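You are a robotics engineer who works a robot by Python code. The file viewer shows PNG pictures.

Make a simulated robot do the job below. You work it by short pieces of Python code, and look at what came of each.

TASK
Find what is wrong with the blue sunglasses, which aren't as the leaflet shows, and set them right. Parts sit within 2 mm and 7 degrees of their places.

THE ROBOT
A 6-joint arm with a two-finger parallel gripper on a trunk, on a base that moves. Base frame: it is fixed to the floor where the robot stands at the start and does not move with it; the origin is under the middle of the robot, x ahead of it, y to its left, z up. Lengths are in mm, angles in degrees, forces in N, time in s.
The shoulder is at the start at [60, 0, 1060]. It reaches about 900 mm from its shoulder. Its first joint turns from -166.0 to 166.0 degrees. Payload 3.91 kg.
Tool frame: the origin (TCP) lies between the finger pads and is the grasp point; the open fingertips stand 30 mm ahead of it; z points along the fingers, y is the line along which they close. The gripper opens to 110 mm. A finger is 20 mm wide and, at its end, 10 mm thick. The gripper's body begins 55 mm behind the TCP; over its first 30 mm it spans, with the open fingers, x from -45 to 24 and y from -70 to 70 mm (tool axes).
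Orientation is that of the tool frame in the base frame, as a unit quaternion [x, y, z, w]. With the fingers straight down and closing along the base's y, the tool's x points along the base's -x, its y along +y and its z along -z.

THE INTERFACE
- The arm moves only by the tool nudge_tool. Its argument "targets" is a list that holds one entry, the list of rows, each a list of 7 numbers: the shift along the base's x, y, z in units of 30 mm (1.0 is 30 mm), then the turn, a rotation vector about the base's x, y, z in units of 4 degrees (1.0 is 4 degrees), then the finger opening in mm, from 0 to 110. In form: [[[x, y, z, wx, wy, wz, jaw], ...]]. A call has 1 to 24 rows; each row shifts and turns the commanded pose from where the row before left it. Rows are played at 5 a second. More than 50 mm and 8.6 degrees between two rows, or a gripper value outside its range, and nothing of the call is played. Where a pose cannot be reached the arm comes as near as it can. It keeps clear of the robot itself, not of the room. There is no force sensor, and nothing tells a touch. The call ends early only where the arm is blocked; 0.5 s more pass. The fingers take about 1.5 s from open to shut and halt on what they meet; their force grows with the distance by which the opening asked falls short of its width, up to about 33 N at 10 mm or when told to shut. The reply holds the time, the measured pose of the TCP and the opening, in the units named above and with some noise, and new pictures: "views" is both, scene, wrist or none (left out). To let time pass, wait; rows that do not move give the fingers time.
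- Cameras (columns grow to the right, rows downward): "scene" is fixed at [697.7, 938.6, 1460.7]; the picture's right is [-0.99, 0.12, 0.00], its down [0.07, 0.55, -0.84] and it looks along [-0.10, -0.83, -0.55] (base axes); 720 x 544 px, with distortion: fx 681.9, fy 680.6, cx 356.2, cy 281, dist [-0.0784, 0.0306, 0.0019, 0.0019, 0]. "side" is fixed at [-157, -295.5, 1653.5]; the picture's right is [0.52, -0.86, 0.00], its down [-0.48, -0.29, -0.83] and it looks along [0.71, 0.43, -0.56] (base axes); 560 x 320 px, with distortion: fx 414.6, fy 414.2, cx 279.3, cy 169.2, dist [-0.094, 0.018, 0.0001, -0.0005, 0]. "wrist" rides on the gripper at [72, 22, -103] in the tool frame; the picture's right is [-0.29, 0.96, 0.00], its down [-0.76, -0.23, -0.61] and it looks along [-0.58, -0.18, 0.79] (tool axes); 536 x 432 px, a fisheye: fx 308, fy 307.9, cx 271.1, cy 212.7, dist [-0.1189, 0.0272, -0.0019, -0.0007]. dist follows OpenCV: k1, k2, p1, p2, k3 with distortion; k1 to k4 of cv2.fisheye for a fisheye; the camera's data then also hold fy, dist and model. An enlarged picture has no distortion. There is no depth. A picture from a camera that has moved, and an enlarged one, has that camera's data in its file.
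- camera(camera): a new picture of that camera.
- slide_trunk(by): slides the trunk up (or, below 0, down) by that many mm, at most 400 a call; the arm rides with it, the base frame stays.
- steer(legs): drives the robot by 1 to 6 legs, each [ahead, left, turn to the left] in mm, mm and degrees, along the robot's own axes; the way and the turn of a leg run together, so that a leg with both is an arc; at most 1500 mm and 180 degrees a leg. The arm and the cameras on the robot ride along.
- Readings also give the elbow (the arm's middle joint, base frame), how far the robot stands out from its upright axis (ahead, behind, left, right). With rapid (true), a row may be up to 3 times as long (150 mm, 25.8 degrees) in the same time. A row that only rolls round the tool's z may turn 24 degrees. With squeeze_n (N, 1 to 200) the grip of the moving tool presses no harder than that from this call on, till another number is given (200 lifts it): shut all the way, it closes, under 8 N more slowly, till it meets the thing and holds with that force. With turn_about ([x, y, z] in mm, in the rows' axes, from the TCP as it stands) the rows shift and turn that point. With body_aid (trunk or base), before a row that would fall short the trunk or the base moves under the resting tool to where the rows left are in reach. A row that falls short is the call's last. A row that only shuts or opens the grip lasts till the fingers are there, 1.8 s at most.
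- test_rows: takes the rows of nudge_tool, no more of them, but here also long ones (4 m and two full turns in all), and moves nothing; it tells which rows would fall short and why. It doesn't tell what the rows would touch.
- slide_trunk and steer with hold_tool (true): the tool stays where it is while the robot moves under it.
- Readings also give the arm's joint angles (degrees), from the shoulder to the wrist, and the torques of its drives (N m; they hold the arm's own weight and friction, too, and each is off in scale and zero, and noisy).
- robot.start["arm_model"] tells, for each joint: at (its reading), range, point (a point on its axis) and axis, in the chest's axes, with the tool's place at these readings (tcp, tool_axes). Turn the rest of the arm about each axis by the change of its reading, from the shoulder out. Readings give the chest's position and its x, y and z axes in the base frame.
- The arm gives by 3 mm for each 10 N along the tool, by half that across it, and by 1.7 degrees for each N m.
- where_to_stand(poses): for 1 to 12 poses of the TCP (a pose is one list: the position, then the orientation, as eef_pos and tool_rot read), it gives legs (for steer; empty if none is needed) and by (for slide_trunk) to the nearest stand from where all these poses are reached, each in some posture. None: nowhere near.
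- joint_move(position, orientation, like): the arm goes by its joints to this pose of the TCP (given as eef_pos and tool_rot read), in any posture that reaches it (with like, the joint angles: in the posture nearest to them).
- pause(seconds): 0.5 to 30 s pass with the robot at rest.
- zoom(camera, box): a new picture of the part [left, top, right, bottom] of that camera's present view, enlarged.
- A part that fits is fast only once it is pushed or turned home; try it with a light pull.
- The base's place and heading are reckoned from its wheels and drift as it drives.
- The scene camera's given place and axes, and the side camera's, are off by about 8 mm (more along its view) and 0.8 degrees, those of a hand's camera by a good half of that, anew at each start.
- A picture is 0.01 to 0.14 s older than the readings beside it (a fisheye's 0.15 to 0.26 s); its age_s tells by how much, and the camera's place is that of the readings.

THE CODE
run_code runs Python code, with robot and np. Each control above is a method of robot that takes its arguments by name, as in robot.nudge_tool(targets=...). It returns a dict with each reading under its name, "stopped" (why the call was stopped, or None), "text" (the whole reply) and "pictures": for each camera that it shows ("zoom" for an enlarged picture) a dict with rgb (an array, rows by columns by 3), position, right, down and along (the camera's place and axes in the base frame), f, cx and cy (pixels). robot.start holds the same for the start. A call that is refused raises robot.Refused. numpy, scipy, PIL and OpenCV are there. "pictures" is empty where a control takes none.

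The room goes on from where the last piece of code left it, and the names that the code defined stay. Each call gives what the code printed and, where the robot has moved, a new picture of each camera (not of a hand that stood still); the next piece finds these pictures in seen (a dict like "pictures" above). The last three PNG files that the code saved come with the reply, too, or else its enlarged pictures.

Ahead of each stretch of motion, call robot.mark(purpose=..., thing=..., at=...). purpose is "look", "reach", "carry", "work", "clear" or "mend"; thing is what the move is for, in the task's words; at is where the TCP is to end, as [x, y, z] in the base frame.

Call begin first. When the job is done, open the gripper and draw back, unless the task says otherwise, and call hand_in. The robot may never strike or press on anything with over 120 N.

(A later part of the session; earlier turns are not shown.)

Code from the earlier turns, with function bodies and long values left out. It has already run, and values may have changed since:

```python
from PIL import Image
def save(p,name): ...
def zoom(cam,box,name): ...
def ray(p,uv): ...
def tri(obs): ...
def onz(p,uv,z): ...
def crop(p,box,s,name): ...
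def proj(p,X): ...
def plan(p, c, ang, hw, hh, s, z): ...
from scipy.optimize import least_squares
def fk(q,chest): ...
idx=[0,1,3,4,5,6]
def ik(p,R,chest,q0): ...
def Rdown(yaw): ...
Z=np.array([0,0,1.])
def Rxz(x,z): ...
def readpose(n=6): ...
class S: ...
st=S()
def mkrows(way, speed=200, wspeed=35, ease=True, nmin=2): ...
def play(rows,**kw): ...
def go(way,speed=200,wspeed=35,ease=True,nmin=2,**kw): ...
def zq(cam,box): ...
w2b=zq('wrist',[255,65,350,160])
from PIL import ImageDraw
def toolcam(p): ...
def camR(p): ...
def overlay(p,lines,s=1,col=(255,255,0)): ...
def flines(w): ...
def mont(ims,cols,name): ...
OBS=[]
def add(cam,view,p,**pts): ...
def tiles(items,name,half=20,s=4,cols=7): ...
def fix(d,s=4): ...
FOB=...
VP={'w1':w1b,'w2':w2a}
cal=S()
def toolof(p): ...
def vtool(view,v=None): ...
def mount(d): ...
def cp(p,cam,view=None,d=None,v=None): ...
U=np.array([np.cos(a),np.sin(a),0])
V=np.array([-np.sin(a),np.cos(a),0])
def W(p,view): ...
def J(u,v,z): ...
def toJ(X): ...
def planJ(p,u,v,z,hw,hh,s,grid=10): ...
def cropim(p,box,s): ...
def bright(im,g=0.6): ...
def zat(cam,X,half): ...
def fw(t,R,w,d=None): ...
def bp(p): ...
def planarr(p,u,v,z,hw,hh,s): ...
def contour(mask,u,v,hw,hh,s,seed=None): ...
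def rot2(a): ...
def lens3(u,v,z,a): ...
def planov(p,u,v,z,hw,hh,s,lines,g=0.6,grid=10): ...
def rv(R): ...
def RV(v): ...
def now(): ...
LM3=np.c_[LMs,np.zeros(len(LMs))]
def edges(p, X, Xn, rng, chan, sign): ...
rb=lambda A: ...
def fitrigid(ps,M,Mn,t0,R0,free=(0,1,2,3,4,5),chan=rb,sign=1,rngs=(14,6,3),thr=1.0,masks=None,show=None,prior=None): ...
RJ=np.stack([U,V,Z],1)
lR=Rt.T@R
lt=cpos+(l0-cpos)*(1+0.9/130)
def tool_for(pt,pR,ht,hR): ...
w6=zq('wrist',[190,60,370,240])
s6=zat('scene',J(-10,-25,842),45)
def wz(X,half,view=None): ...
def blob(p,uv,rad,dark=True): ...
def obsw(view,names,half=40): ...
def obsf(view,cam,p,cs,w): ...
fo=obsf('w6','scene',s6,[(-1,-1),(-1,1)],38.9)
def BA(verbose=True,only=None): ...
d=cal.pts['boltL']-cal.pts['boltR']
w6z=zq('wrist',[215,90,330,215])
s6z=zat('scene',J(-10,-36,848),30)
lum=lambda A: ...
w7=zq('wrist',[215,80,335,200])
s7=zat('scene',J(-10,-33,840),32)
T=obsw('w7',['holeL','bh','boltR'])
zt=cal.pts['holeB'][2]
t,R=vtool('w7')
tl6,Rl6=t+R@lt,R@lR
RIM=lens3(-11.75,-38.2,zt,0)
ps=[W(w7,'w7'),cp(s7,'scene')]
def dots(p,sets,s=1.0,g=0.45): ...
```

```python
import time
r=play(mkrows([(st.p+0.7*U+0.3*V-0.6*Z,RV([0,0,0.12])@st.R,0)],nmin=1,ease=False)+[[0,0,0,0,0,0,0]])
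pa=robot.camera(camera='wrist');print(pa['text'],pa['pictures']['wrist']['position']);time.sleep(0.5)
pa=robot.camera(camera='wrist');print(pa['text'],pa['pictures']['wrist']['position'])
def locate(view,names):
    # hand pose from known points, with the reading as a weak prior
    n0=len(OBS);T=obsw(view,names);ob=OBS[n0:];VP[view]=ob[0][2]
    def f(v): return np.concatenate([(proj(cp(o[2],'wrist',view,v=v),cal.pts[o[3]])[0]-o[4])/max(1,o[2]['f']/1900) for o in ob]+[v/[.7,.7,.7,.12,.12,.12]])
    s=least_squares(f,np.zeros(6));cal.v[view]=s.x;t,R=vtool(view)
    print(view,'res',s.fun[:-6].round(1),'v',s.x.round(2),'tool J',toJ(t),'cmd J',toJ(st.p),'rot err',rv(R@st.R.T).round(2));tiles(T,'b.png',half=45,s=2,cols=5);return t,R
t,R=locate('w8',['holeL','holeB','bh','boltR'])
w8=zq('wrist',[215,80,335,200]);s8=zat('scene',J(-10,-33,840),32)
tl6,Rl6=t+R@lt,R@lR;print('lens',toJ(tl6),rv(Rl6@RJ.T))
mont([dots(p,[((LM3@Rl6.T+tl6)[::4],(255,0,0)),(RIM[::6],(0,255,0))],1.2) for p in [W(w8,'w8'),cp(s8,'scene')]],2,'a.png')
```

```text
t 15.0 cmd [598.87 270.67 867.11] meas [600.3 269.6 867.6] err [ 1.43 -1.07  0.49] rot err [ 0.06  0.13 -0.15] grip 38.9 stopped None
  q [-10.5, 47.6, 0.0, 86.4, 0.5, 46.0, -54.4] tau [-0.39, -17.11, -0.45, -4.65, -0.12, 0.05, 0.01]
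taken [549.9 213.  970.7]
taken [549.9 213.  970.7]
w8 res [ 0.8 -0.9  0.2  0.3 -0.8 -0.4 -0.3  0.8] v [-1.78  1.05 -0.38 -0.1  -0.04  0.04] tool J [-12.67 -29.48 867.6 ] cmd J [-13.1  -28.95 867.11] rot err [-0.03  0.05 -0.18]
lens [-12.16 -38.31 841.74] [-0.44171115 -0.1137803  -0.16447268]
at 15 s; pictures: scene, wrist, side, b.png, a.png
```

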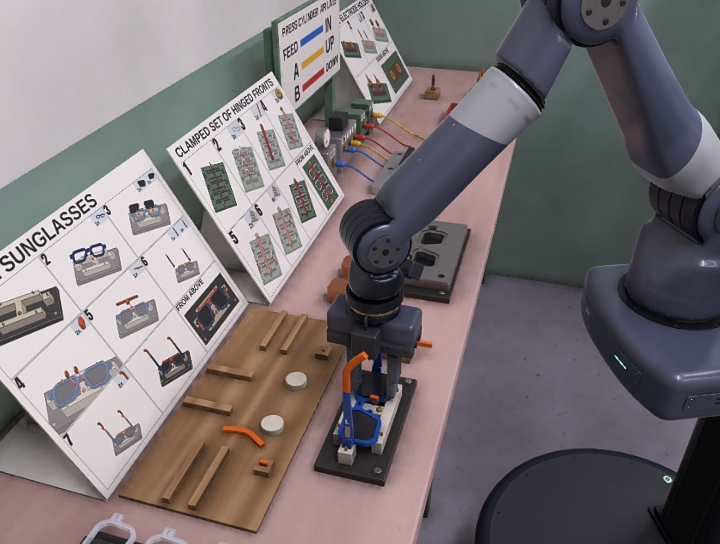

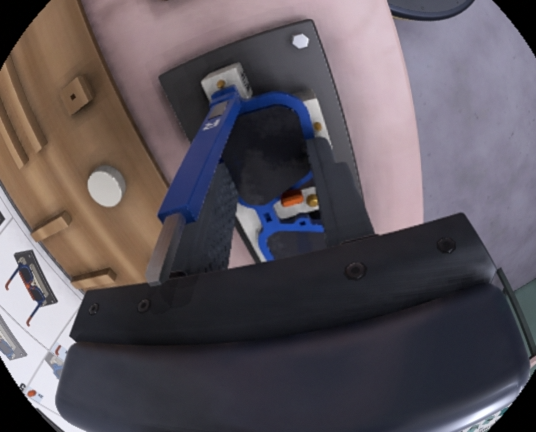

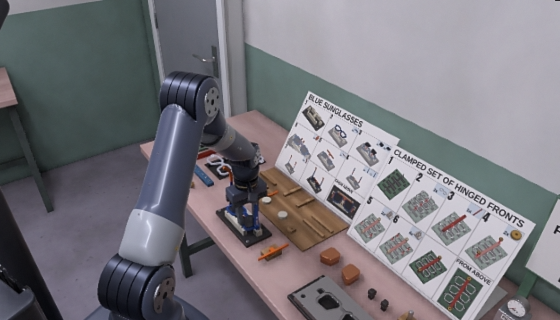

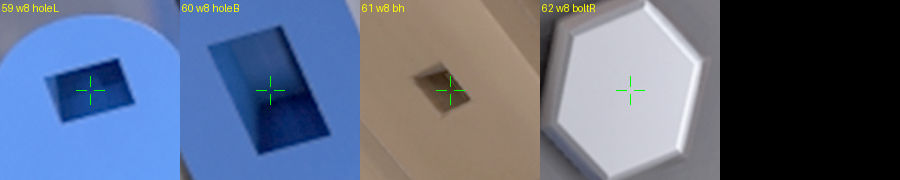

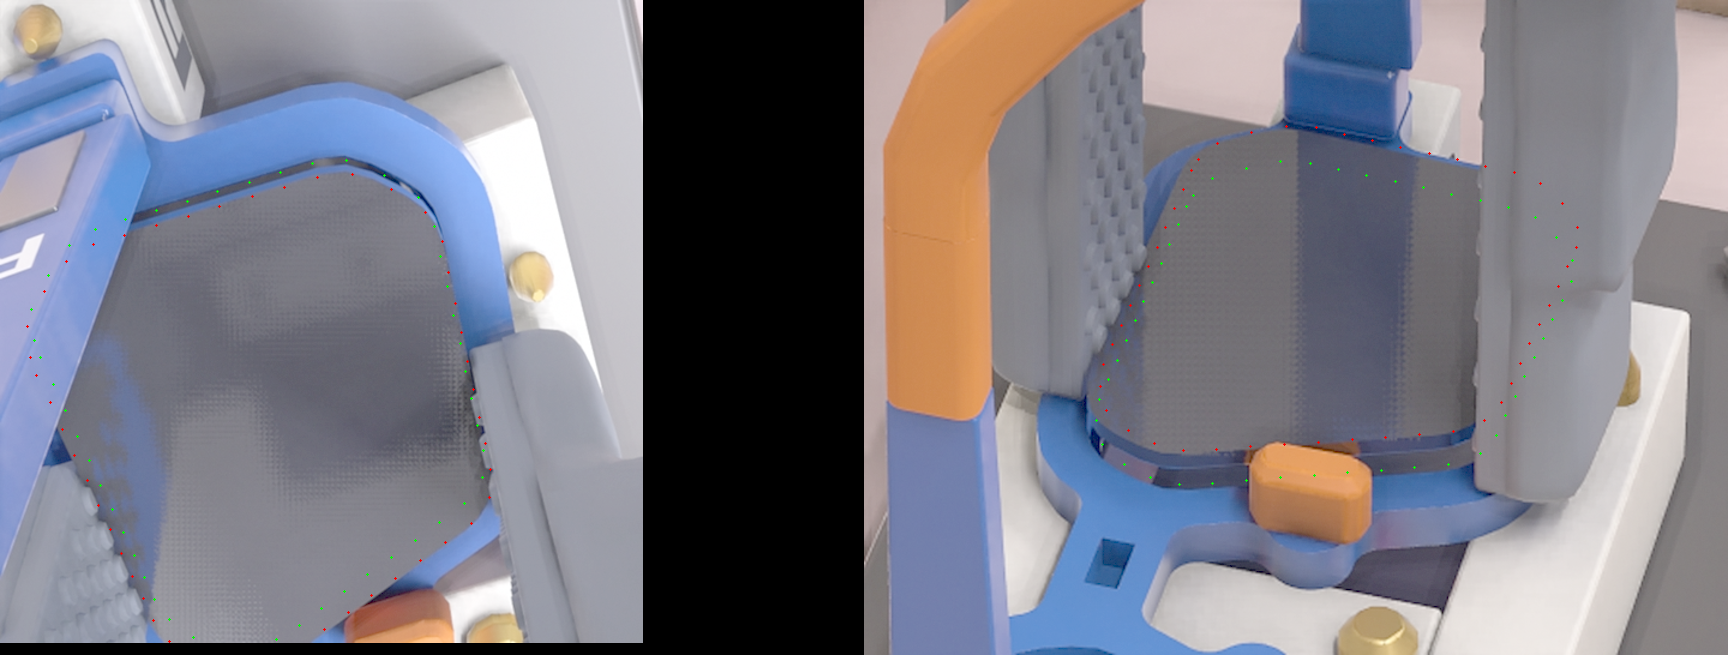

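```python
r=play([[0,0,0,0,0,0,43.5],[0,0,0,0,0,0,43.5],[0,0,0,0,0,0,43.5]])
w9=zq('wrist',[215,80,335,200]);s9=zat('scene',J(-10,-33,840),32)
mont([dots(p,[(RIM[::6],(0,255,0))],1.2) for p in [W(w9,None),cp(s9,'scene')]],2,'a.png')
```

```text
t 16.0 cmd [598.87 270.67 867.11] meas [600.  269.3 867.9] err [ 1.13 -1.37  0.79] rot err [-0.01  0.22 -0.15] grip 43.6 stopped None
  q [-10.5, 47.5, 0.0, 86.5, 0.5, 46.1, -54.4] tau [-0.57, -17.14, -0.48, -4.64, -0.02, 0.1, 0.02]
at 16 s; pictures: scene, wrist, side, a.png
```

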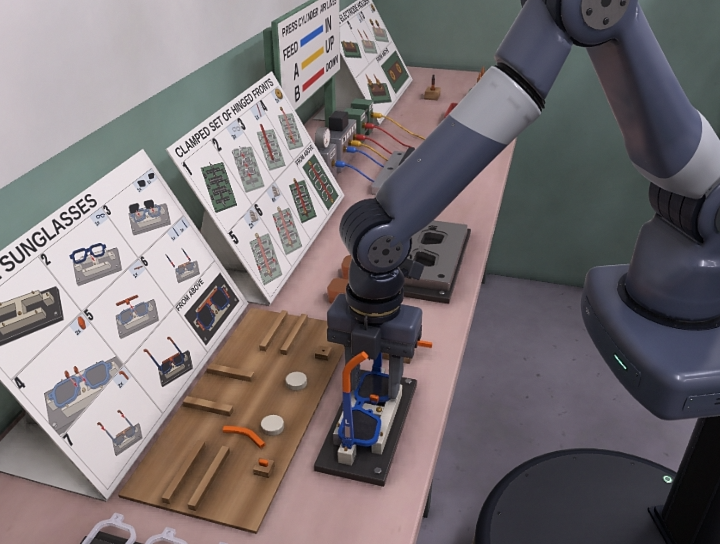

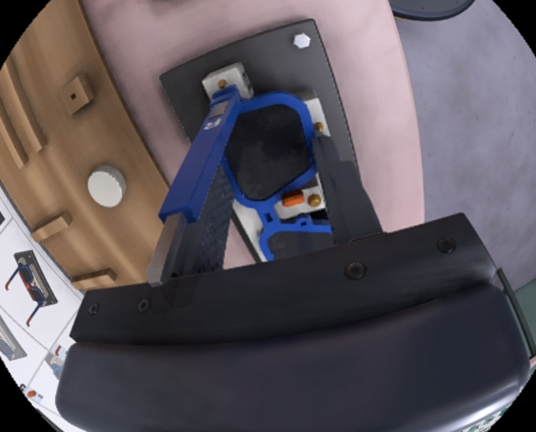

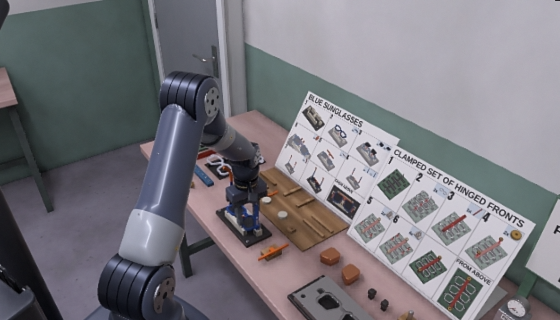

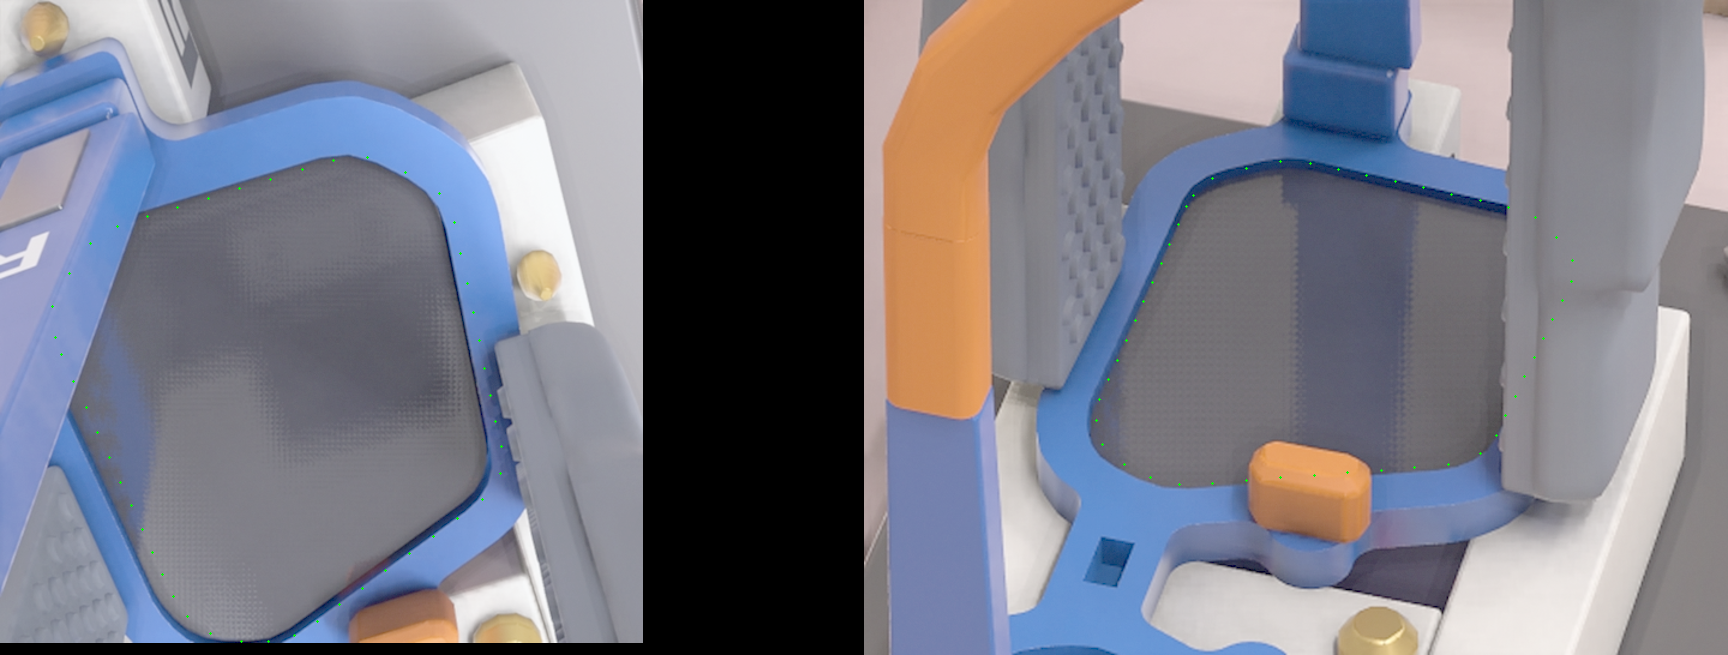

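```python
robot.mark(purpose='work',thing='right lens of the blue sunglasses',at=list(map(float,J(-12,-36,866))))
p0=st.p.copy();Rp=st.R.copy()
rows=mkrows([(p0+3*Z-1*V,Rp,36),(p0+3*Z-6.5*V+0.5*U,Rp,8)],speed=12,ease=False)
r=play(rows+[[0,0,0,0,0,0,8]],squeeze_n=200)
tau0=np.array(r['joint torques'])
def force(r,tau0):
    q=np.array(r['joint angles']);ch=np.array(r['chest position']);p0,_,_=fk(q,ch);Jm=[]
    for i in idx:
        q2=q.copy();q2[i]+=0.01;Jm.append((fk(q2,ch)[0]-p0)/np.radians(0.01)/1000)
    F=np.linalg.lstsq(np.array(Jm),-(np.array(r['joint torques'])-tau0)[idx],rcond=None)[0]
    return np.array([F@U,F@V,F[2]]).round(1)
r=play(mkrows([(st.p-9*Z,Rp,8)],speed=12,ease=False)+[[0,0,0,0,0,0,8]])
print('force on tool (u,v,z)',force(r,tau0))
s9=zat('scene',J(-10,-33,840),32);bright(Image.fromarray(s9['rgb'])).save('a.png')
```

```text
t 17.1 cmd [596.78 264.5  870.11] meas [596.1 263.5 869.8] err [-0.68 -1.   -0.31] rot err [-0.1   0.16 -0.25] grip 8.2 stopped None
  q [-9.9, 46.8, 0.0, 87.2, 0.2, 46.0, -54.9] tau [-0.46, -16.75, -0.43, -4.89, 0.01, 0.15, -0.02]
t 18.2 cmd [596.78 264.5  861.11] meas [596.3 264.7 866.5] err [-0.48  0.2   5.39] rot err [-0.08 -0.09 -0.15] grip 8.2 stopped None
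  q [-10.0, 47.4, 0.0, 87.4, 0.2, 45.0, -54.8] tau [-0.3, -13.45, -0.42, -3.12, -0.14, 0.02, -0.01]
force on tool (u,v,z) [0.  0.5 7.1]
at 18 s; pictures: scene, wrist, side, a.png
```

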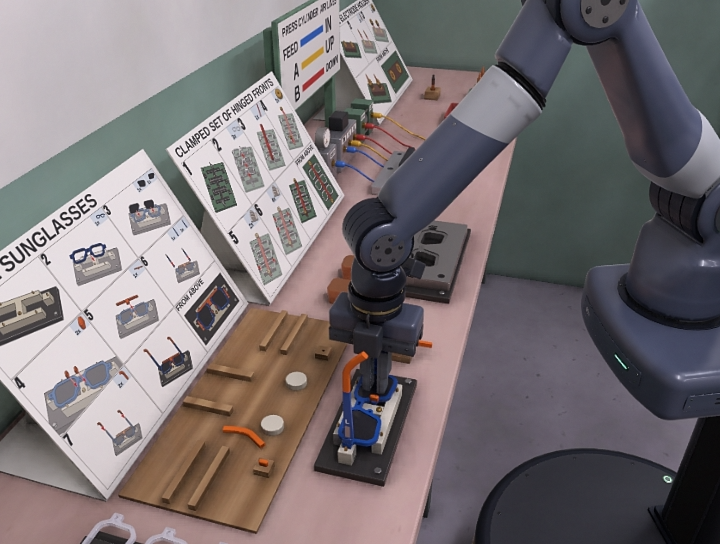

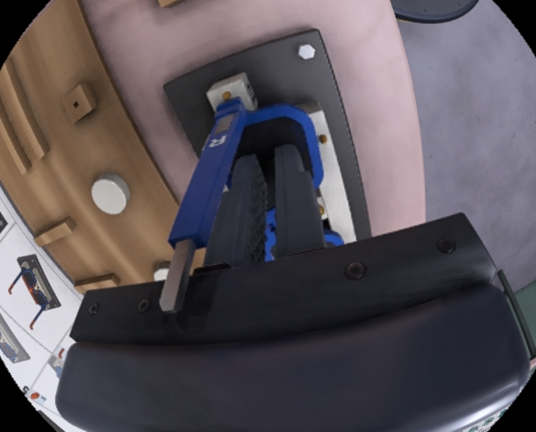

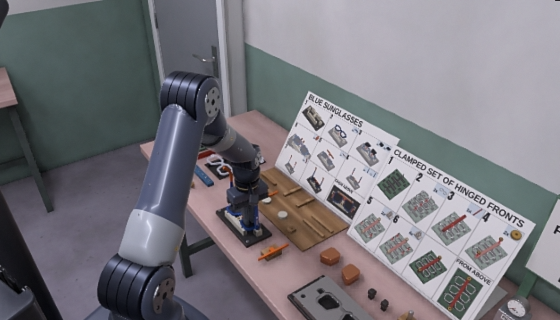

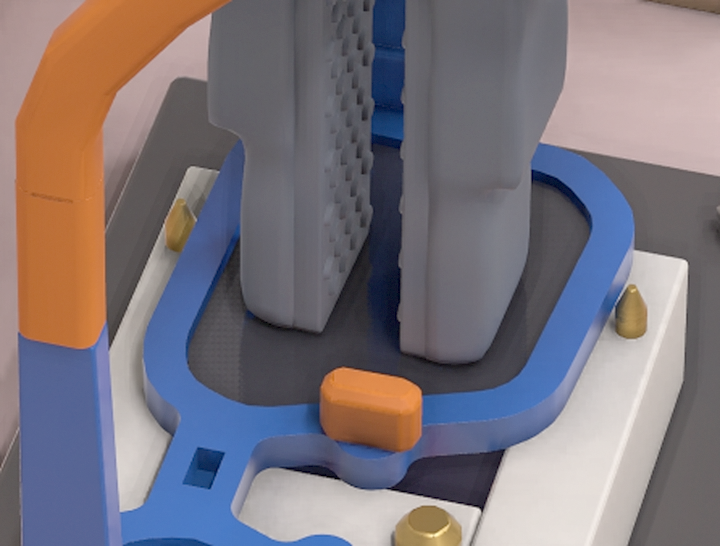

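```python
r=play(mkrows([(st.p-4*Z,Rp,8)],speed=12,ease=False)+[[0,0,0,0,0,0,8]])
print('force on tool (u,v,z)',force(r,tau0))
s9b=zat('scene',J(-10,-33,840),32);mont([bright(cropim(p,(380,100,700,420),2)) for p in (s9,s9b)],2,'a.png')
```

```text
t 18.9 cmd [596.78 264.5  857.11] meas [596.2 264.7 866.3] err [-0.58  0.2   9.19] rot err [-0.11 -0.25 -0.15] grip 8.2 stopped None
  q [-10.0, 47.5, 0.0, 87.3, 0.2, 45.0, -54.8] tau [-0.27, -9.19, -0.48, -1.66, -0.15, -0.25, 0.0]
force on tool (u,v,z) [-1.2 -0.2 16.8]
at 19 s; pictures: scene, wrist, side, a.png
```

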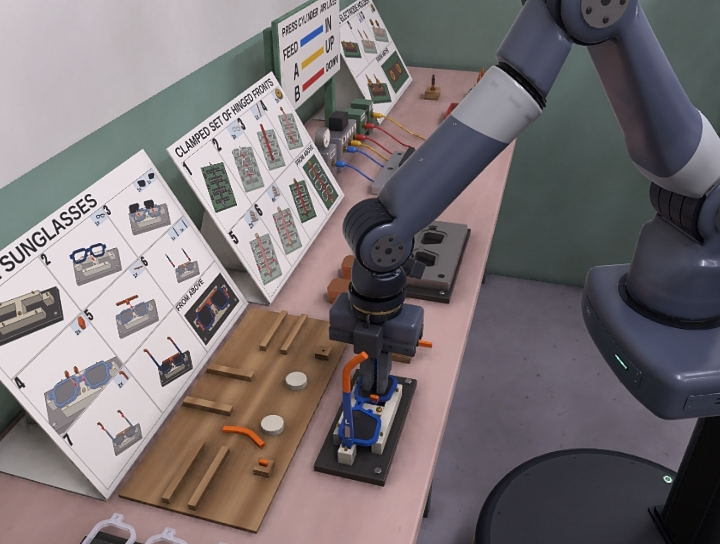

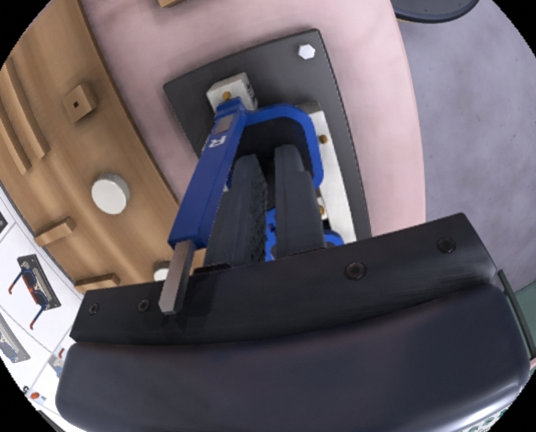

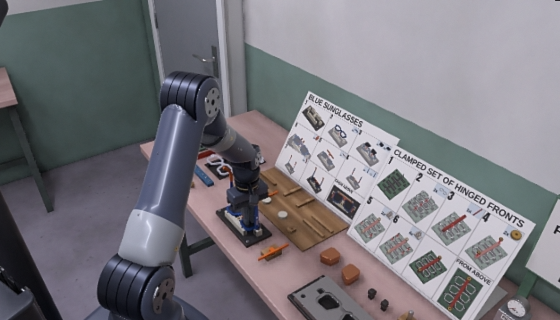

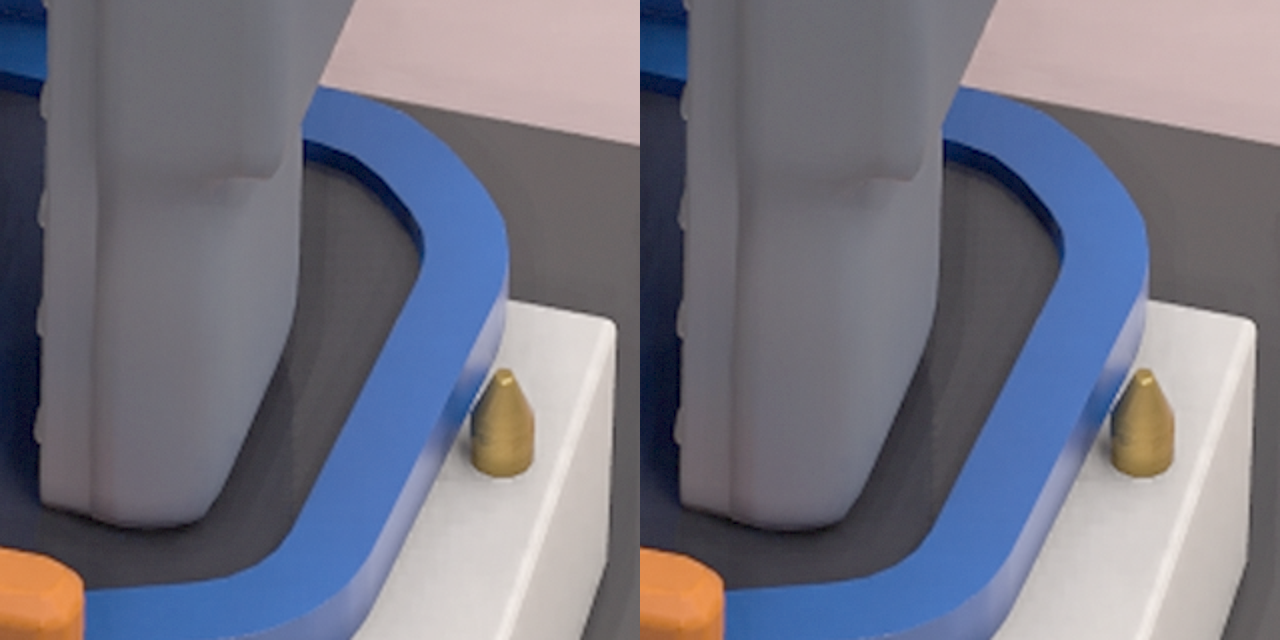

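```python
robot.mark(purpose='reach',thing='left nose pad of the blue sunglasses',at=list(map(float,J(88.6,114.3,848))))
Rq=RV([0,-0.15,0.15])@Rdown(247)
rows=mkrows([(J(-11,-35,885),Rp,10),(J(50,-28,905),Rdown(246),16),(J(95,25,905),Rq,22),(J(90,105,885),Rq,22),(J(88.6,114.3,864),Rq,22)],speed=130)
print(len(rows),robot.test_rows(targets=[rows])['text'])
Z0=lambda n=2:[[0,0,0,0,0,0,float(st.jaw)] for _ in range(n)]
def hold(rows,n=2): return rows+[[0,0,0,0,0,0,rows[-1][6]] for _ in range(n)]
r=play(hold(rows))
t,R=now()
wa=wz(cal.pts['padL'],35);sa=zat('scene',cal.pts['padL']+[0,0,6],24);da=zat('side',cal.pts['padL']+[0,0,6],20)
mont([bright(Image.fromarray(p['rgb'])) for p in (wa,sa,da)],2,'a.png')
```

```text
13 every row is in reach
t 22.0 cmd [748.58 362.59 864.  ] meas [747.9 362.3 863.2] err [-0.68 -0.29 -0.8 ] rot err [-0.19  0.02 -0.31] grip 21.7 stopped None
  q [-16.5, 69.5, 0.0, 41.0, -0.2, 69.3, -50.3] tau [-0.29, -23.93, -0.6, -6.2, -0.02, -0.01, -0.05]
cam-read [749.09 362.57 863.4 ] J [ 89.07 114.48 863.4 ] read J [ 88.09 113.77 863.2 ] cmd J [ 88.6 114.3 864. ] rot err [-0.19 -0.07 -0.46]
at 22 s; pictures: scene, wrist, side, a.png
```

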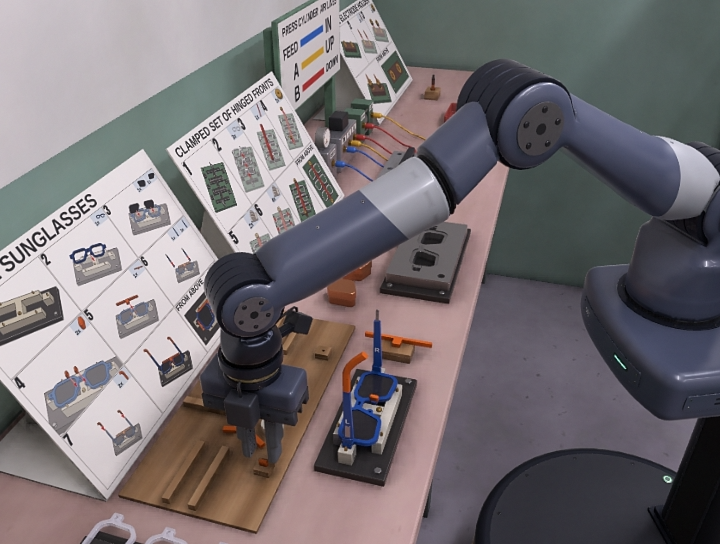

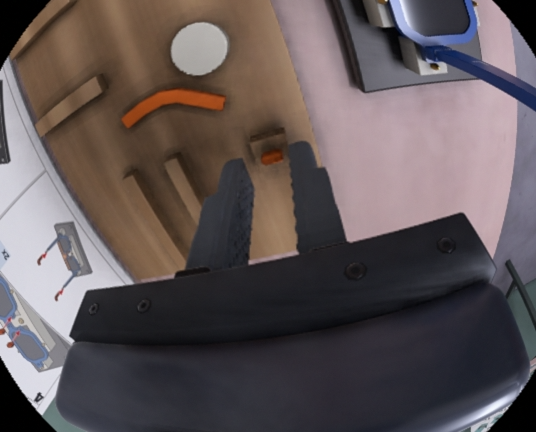

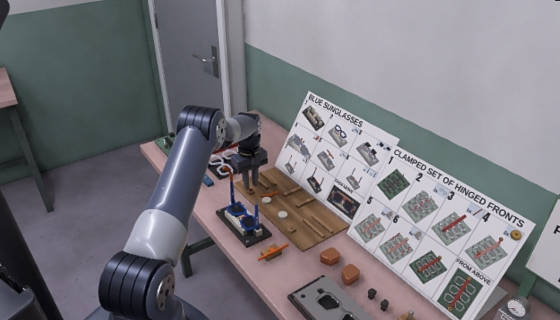

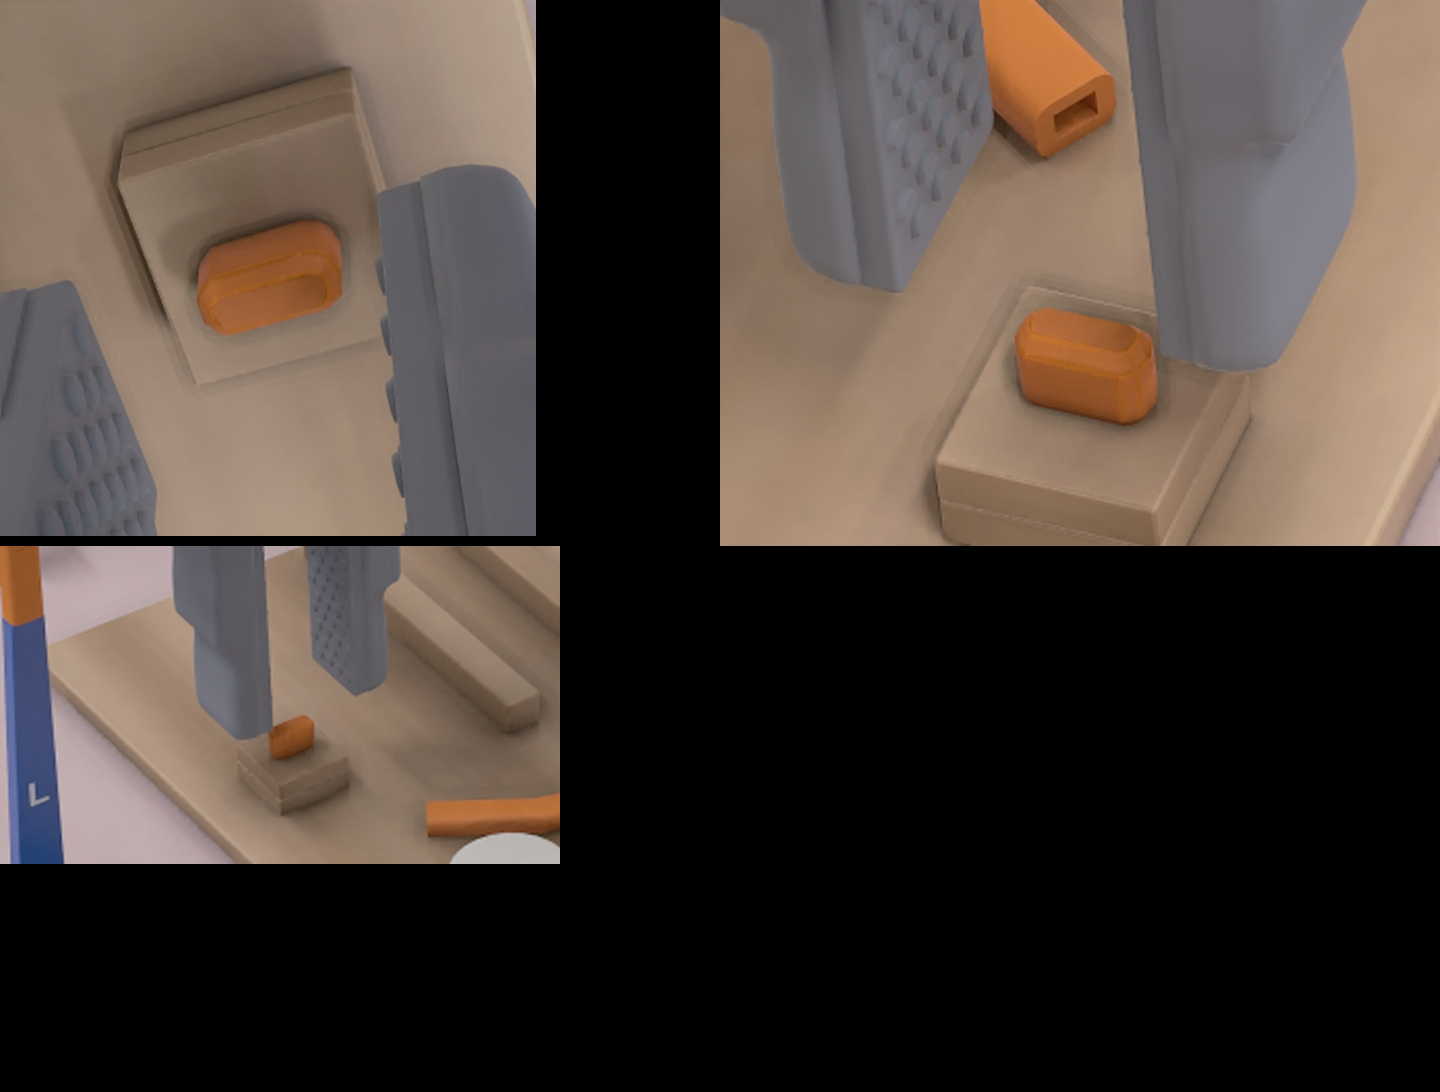

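```python
FOB[:]=[o for o in FOB if o[1]!='w6']
VP['w3s']=VP['w3'];FOB[:]=[(o[0],'w3s')+tuple(o[2:]) if o[1]=='w3' else o for o in FOB]
VP['wa']=wa;n0=len(OBS)
add('wrist','wa',wa,padL=(272,301),blkA=(196,384),blkB=(120,183))
add('scene','s',sa,padL=(367,330),blkA=(218,463),blkB=(311,288))
wped=wz(cal.pts['ped'],42);wtip=zq('wrist',[115,50,235,170]);wjig=zq('wrist',[330,0,490,110]);stip=zq('scene',[215,410,275,455])
th=np.linspace(0,2*np.pi,90,endpoint=False);CIR=np.c_[np.cos(th),np.sin(th),0*th]
def pedc(p):
    t,R=fitrigid([p],CIR*14.6,CIR*15.6,cal.pts['ped'],np.eye(3),free=(0,1,2),chan=lambda A:A[...,2],sign=-1,rngs=(25,8,4));return proj(p,t)[0]
add('wrist','wa',wped,ped=pedc(W(wped,None)))
for o in OBS:
    if o[3]=='ped' and o[1] in('w2','w1','s','d'): u_=pedc(cp(o[2],o[0],o[1] if o[0]=='wrist' else None));print(o[1],u_-o[4]);o[4]=u_
fo=[('scene','wa',sa,-1,-1,22,(182,292)),('scene','wa',sa,1,-1,22,(274,130)),('scene','wa',sa,-1,1,22,(442,353)),('side','wa',da,1,-1,22,(358,149)),('side','wa',da,1,1,22,(272,184))]
tiles([(bp(o[2]),o[4],f'{n0+i} {o[1]} {o[3]}') for i,o in enumerate(OBS[n0:-1])]+[(bp(o[2]),o[6],f'{o[0]} {o[3]} {o[4]}') for o in fo],'a.png',half=70,s=2,cols=4)
mont([Image.fromarray(p['rgb']) for p in (wtip,wjig)],2,'b.png')
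```

```text
fit n 90 med 0.26 dx [-0.19  0.38  3.53  0.    0.    0.  ]
fit n 77 med 0.02 dx [-7.3   2.25  9.48  0.    0.    0.  ]
w1 [0.13690825 0.63706707]
fit n 90 med 0.02 dx [-7.53  2.3   9.74  0.    0.    0.  ]
w1 [-0.34745996  0.64919498]
fit n 90 med 0.24 dx [-3.96 -0.83  7.32  0.    0.    0.  ]
w2 [-1.12002349  1.1315346 ]
fit n 90 med 0.24 dx [-0.37 12.8  12.59  0.    0.    0.  ]
s [-0.04477299  0.38898319]
fit n 90 med 0.01 dx [-15.71 -10.01  15.32   0.     0.     0.  ]
d [-0.17738996 -1.06814743]
at 22 s; pictures: a.png, b.png
```

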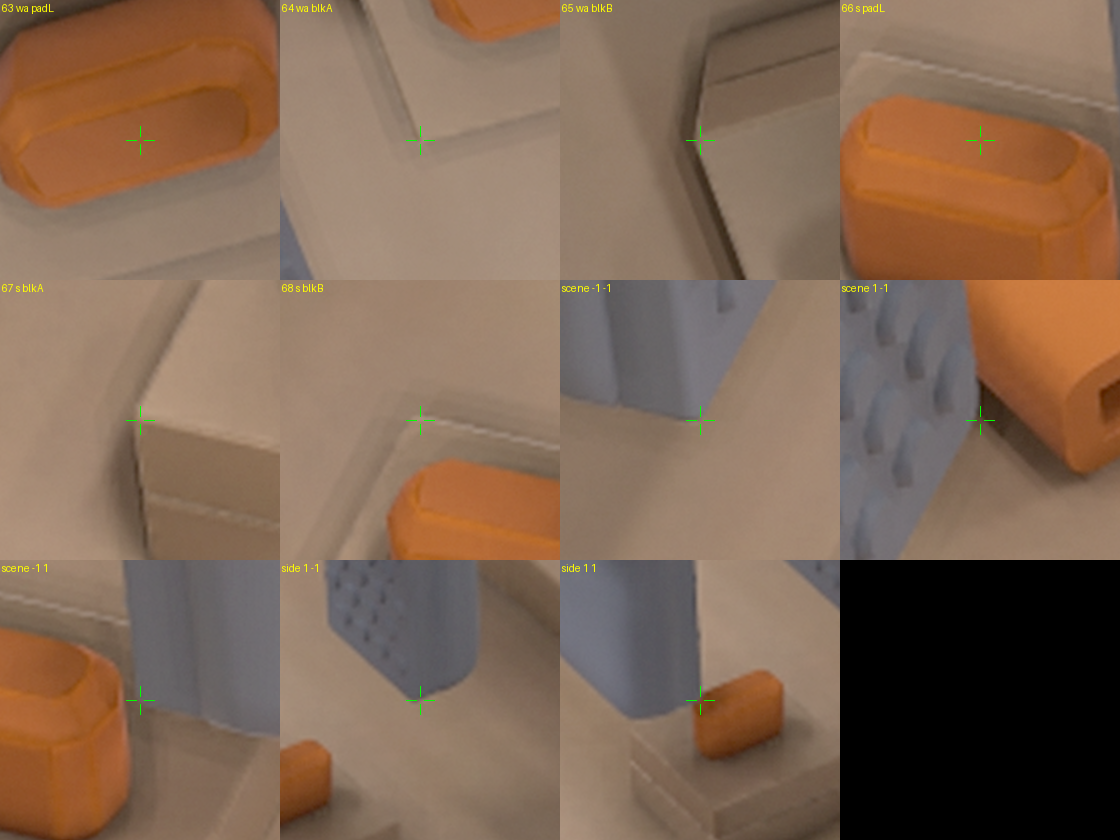

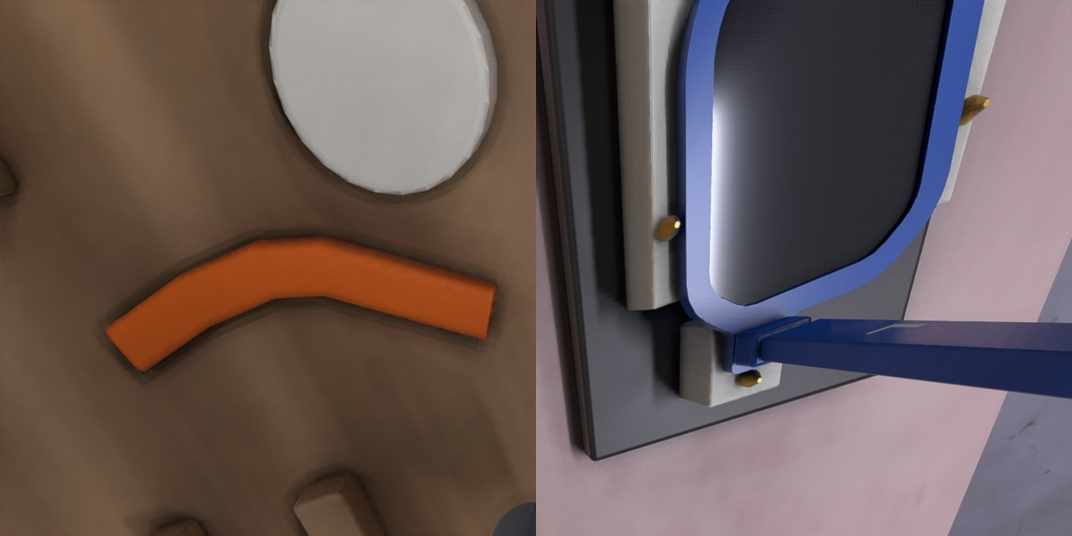

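```python
fix({63:(-5,3),64:(1,0),65:(-1,0),66:(-8,0),67:(-1,0),68:(-3,-3)},2)
for o,dv in zip(fo,[(-3,1),(-2,0),(-5,4),(-2,0),(0,2)]): FOB.append(o[:6]+(np.array(o[6])+np.array(dv)/2,))
BA();zt=cal.pts['holeB'][2]
d=cal.pts['boltL']-cal.pts['boltR'];print(np.degrees(np.arctan2(d[1],d[0]))-90)
t,R=vtool('wa');print('tool',toJ(t),'cmd',toJ(st.p),rv(R@st.R.T),rv(R@Rdown(247).T))
pj=toJ(cal.pts['padL']);rj=toJ(cal.pts['padR'])
mont([bright(planJ(p,pj[0],pj[1],pj[2],12,12,20,5)) for p in (W(wa,'wa'),cp(sa,'scene'))]+[bright(planJ(p,rj[0],rj[1],rj[2],12,12,20,5)) for p in (W(w2b,'w2'),cp(s9,'scene'))],2,'a.png')
```

```text
cost 79.22051163322496 n 138
wrist [-1.1   0.76  0.3   0.45 -0.03  0.18]
scene [ 4.07  4.12 -5.87 -0.25 -0.32  0.2 ]
side [ 8.76 -2.81  2.59 -0.09 -0.22  0.47]
sd wrist [0.34 0.34 0.4  0.11 0.12 0.1 ] f [ 0.65 -0.54]
w1 [ 0.06 -0.94  0.16  0.01 -0.06 -0.07]
w2 [-0.11  1.24  0.29  0.07 -0.05 -0.04]
w3 [-0.17 -0.48 -0.11 -0.06  0.06 -0.03]
w6 [ 1.39 -0.46  0.53  0.05 -0.02 -0.04]
w7 [ 0.43  0.3   0.16 -0.01 -0.04  0.08]
w8 [-1.16  0.92 -0.02 -0.09 -0.04  0.04]
w3s [-0.39 -0.31 -0.3   0.    0.01  0.06]
wa [-0.11 -0.28 -0.7   0.02  0.01 -0.04]
bh [659.02 152.49 816.41] [  88.24 -114.58  816.41] [0.43 0.44 0.57]
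blkA [762.17 368.49 814.69] [ 98.46 124.57 814.69] [0.45 0.43 0.54]
blkB [754.45 350.41 815.07] [ 98.44 104.91 815.07] [0.43 0.42 0.52]
boltL [612.46 388.12 815.49] [-46.97  83.93 815.49] [0.43 0.42 0.55]
boltR [546.52 233.66 815.73] [-47.08 -84.   815.73] [0.36 0.39 0.51]
core [590.68 230.5  939.37] [ -5.21 -69.6  939.37] [0.37 0.37 0.55]
cpin [598.06 302.94 835.54] [-2.6820e+01 -6.0000e-02  8.3554e+02] [0.33 0.35 0.44]
holeB [622.76 292.49 836.78] [  0.     0.   836.78] [0.32 0.33 0.42]
holeL [611.17 309.11 836.65] [-17.17  10.75 836.65] [0.33 0.34 0.42]
padL [749.25 363.17 823.03] [ 88.65 114.61 823.03] [0.45 0.43 0.57]
padR [602.47 289.14 844.66] [-17.35 -11.04 844.66] [0.42 0.42 0.73]
ped [737.28 292.41 815.67] [105.38  44.82 815.67] [0.49 0.43 0.76]
fingers [-0.8 -1.   1.6  0.1 -0.9  1.1  0.8 -0.6]
-23.11725900249435
tool [ 88.75 113.7  862.7 ] cmd [ 88.27 113.81 864.  ] [-0.17468216 -0.05700796 -0.49578231] [-0.17540527 -0.20677783 -0.34555357]
at 22 s; pictures: a.png
```

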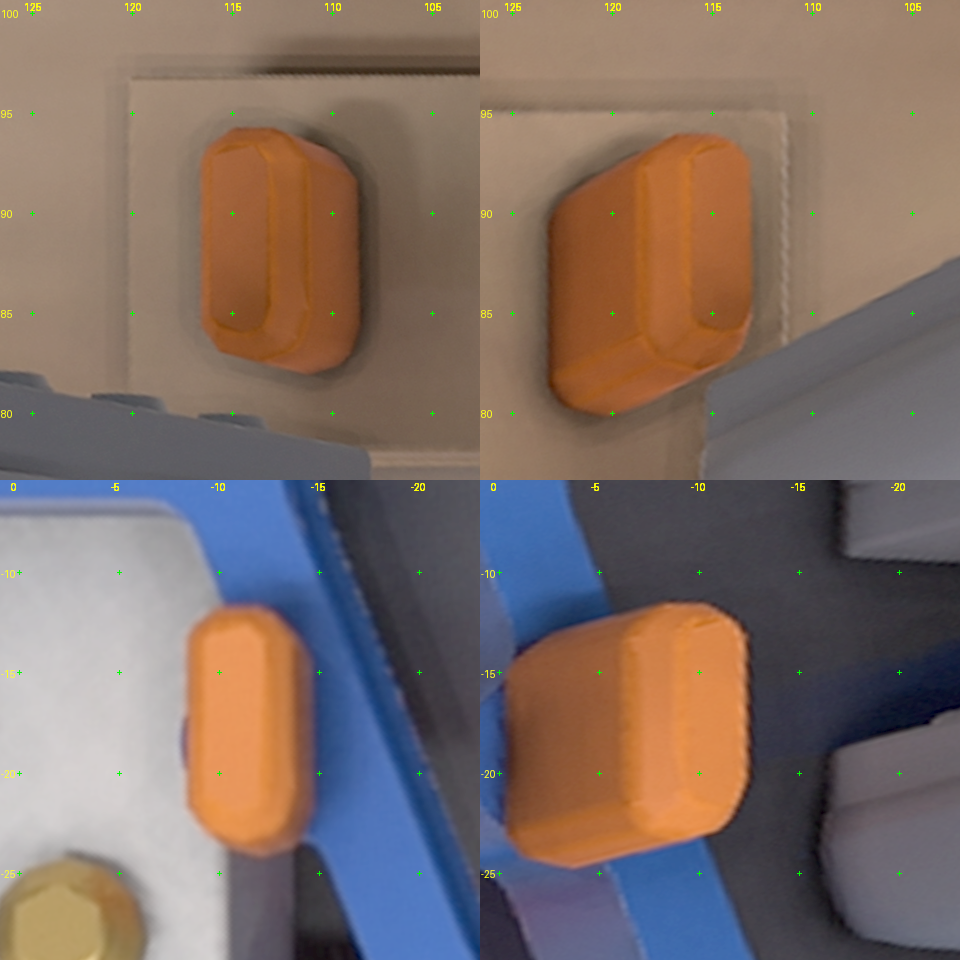

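```python
t,R=vtool('wa');goal=J(88.7,114.65,846.8);gR=Rdown(246.9)
r=play(hold(mkrows([(st.p+goal-t,gR@R.T@st.R,18)],speed=35,nmin=4)))
now()
wb=zq('wrist',[235,125,305,195]);sb=zat('scene',cal.pts['padL']+[0,0,0],24)
def padlines(c,R=RJ):
    o=np.array([(4.7,.9),(4.7,-.9),(4,-1.5),(-4,-1.5),(-4.7,-.9),(-4.7,.9),(-4,1.5),(4,1.5),(4.7,.9)]);o=np.c_[o,np.zeros(len(o))]
    return [o@R.T+c]
t,R=toolof(wb)
mont([bright(overlay(W(wb,None),padlines(cal.pts['padL'])+[[cal.pts['blkA']],[cal.pts['blkB']]])),bright(overlay(cp(sb,'scene'),padlines(cal.pts['padL'])+fw(t,R,18)))],2,'a.png')
```

```text
t 23.5 cmd [748.91 363.48 848.1 ] meas [749.2 363.7 848.7] err [0.29 0.22 0.6 ] rot err [ 0.05 -0.18 -0.24] grip 18.6 stopped None
  q [-16.4, 71.1, 0.0, 40.4, 0.2, 68.3, -51.0] tau [-0.27, -23.63, -0.52, -6.25, -0.04, 0.1, -0.01]
cam-read [750.57 364.42 849.6 ] J [ 89.38 116.27 849.6 ] read J [ 88.4  115.08 848.7 ] cmd J [ 88.22 114.77 848.1 ] rot err [-0.06 -0.03 -0.13]
at 24 s; pictures: scene, wrist, side, a.png
```

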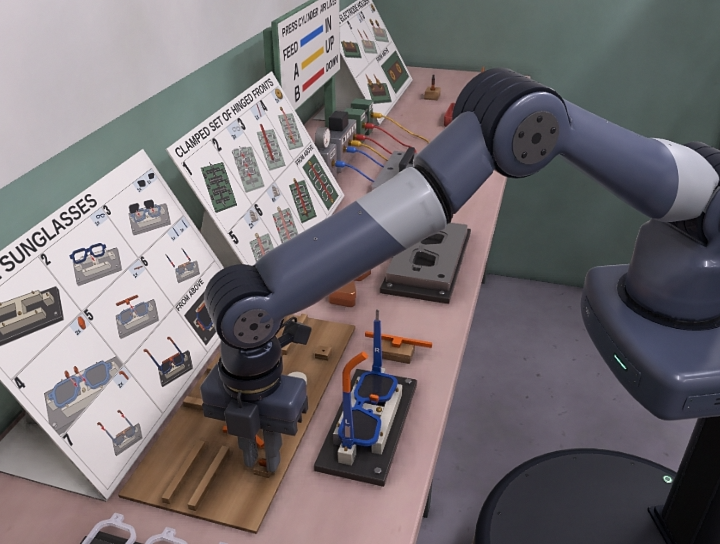

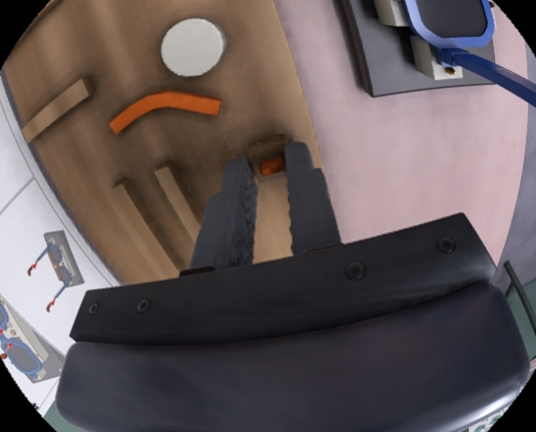

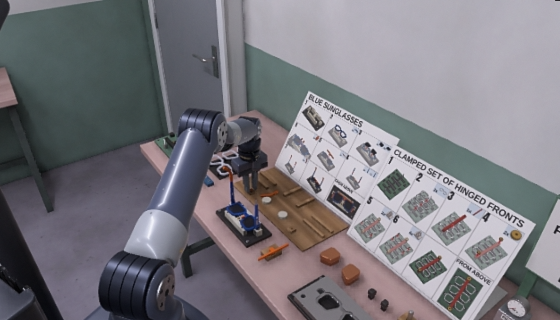

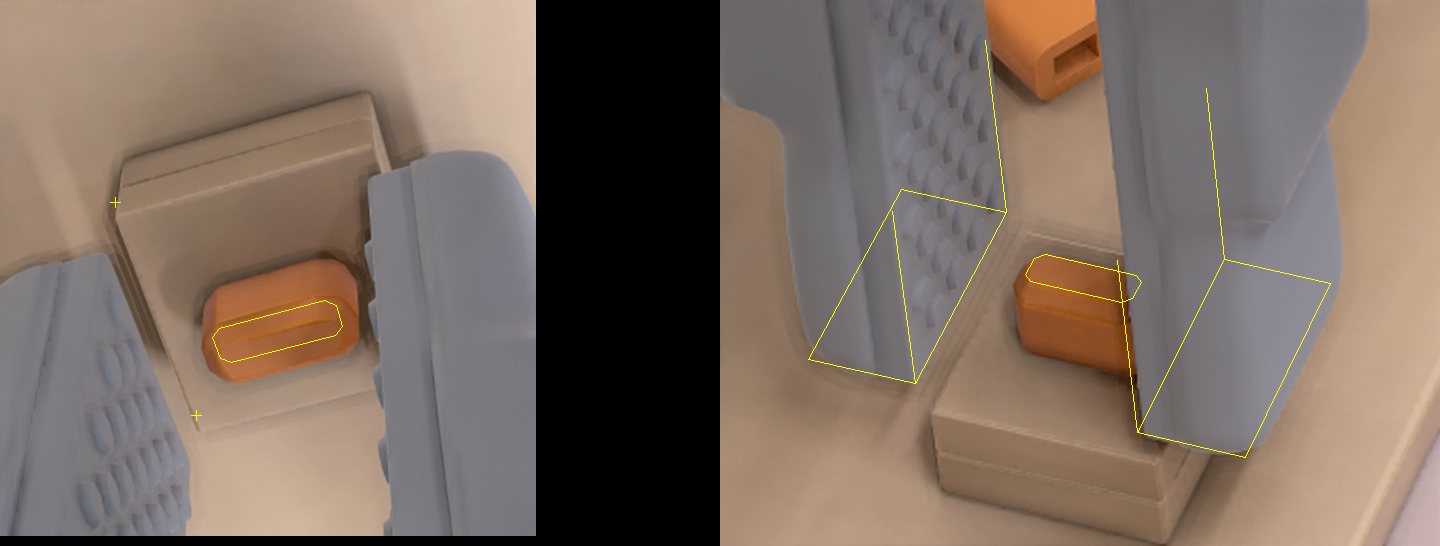

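```python
def loc(view,ob,fo=()):
    VP[view]=ob[0][0]
    def f(v):
        r=[(proj(cp(p,'wrist',view,v=v),cal.pts[n])[0]-uv)/max(1,p['f']/1900) for p,n,uv in ob];t,R=vtool(view,v)
        r+=[(proj(cp(p,cam),t+R@np.array([sx*(10+cal.f[1]),sy*(w/2+cal.f[0]),30]))[0]-uv)/max(1.5,p['f']/2700) for cam,p,sx,sy,w,uv in fo]
        return np.concatenate(r+[v/[.7,.7,.7,.12,.12,.12]])
    s=least_squares(f,np.zeros(6));cal.v[view]=s.x;t,R=vtool(view)
    print(view,'res',s.fun[:-6].round(1),'v',s.x.round(2),'tool J',toJ(t),'cmd J',toJ(st.p),'rot err',rv(R@st.R.T).round(2),'att',rv(R@Rdown(246.9).T).round(2));return t,R
t,R=loc('wb',[(wb,'blkA',(198,430)),(wb,'blkB',(116,215)),(wb,'padL',(279,345))],[('scene',sb,-1,-1,18,(191,376)),('scene',sb,-1,1,18,(422,434))])
print('pad top in tool',R.T@(cal.pts['padL']-t))
```

```text
wb res [ 0.3 -1.7  0.4  0.6  0.   0.5  2.7  1.7  0.1 -0.5] v [-0.38 -0.62 -0.66 -0.04  0.04 -0.04] tool J [ 89.27 115.56 848.94] cmd J [ 88.22 114.77 848.1 ] rot err [-0.09  0.01 -0.17] att [0.08 0.06 0.33]
pad top in tool [ 0.97275471  0.58374209 25.91447207]
at 24 s; pictures: none, as the robot has not moved
```

```python
rows=mkrows([(st.p-0.6*U-0.8*V-2*Z,RV([0,0,-0.25])@st.R,15)],nmin=2,ease=False)
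r=play(hold(rows,1)+[[0,0,0,0,0,0,0]],squeeze_n=20)
wc=zq('wrist',[235,125,305,195]);sc=zat('scene',cal.pts['padL']+[0,0,0],24)
mont([bright(overlay(W(wc,None),padlines(cal.pts['padL'])+[[cal.pts['blkA']],[cal.pts['blkB']]])),bright(overlay(cp(sc,'scene'),padlines(cal.pts['padL'])))],2,'a.png')
```

```text
t 25.1 cmd [748.04 362.98 846.1 ] meas [749.2 362.4 847. ] err [ 1.16 -0.58  0.9 ] rot err [-0.11  0.26  0.11] grip 11.0 stopped None
  q [-16.4, 71.2, 0.0, 40.7, 0.1, 68.2, -50.9] tau [-0.62, -23.09, -0.42, -6.78, -0.15, 0.21, 0.0]
at 25 s; pictures: scene, wrist, side, a.png
```

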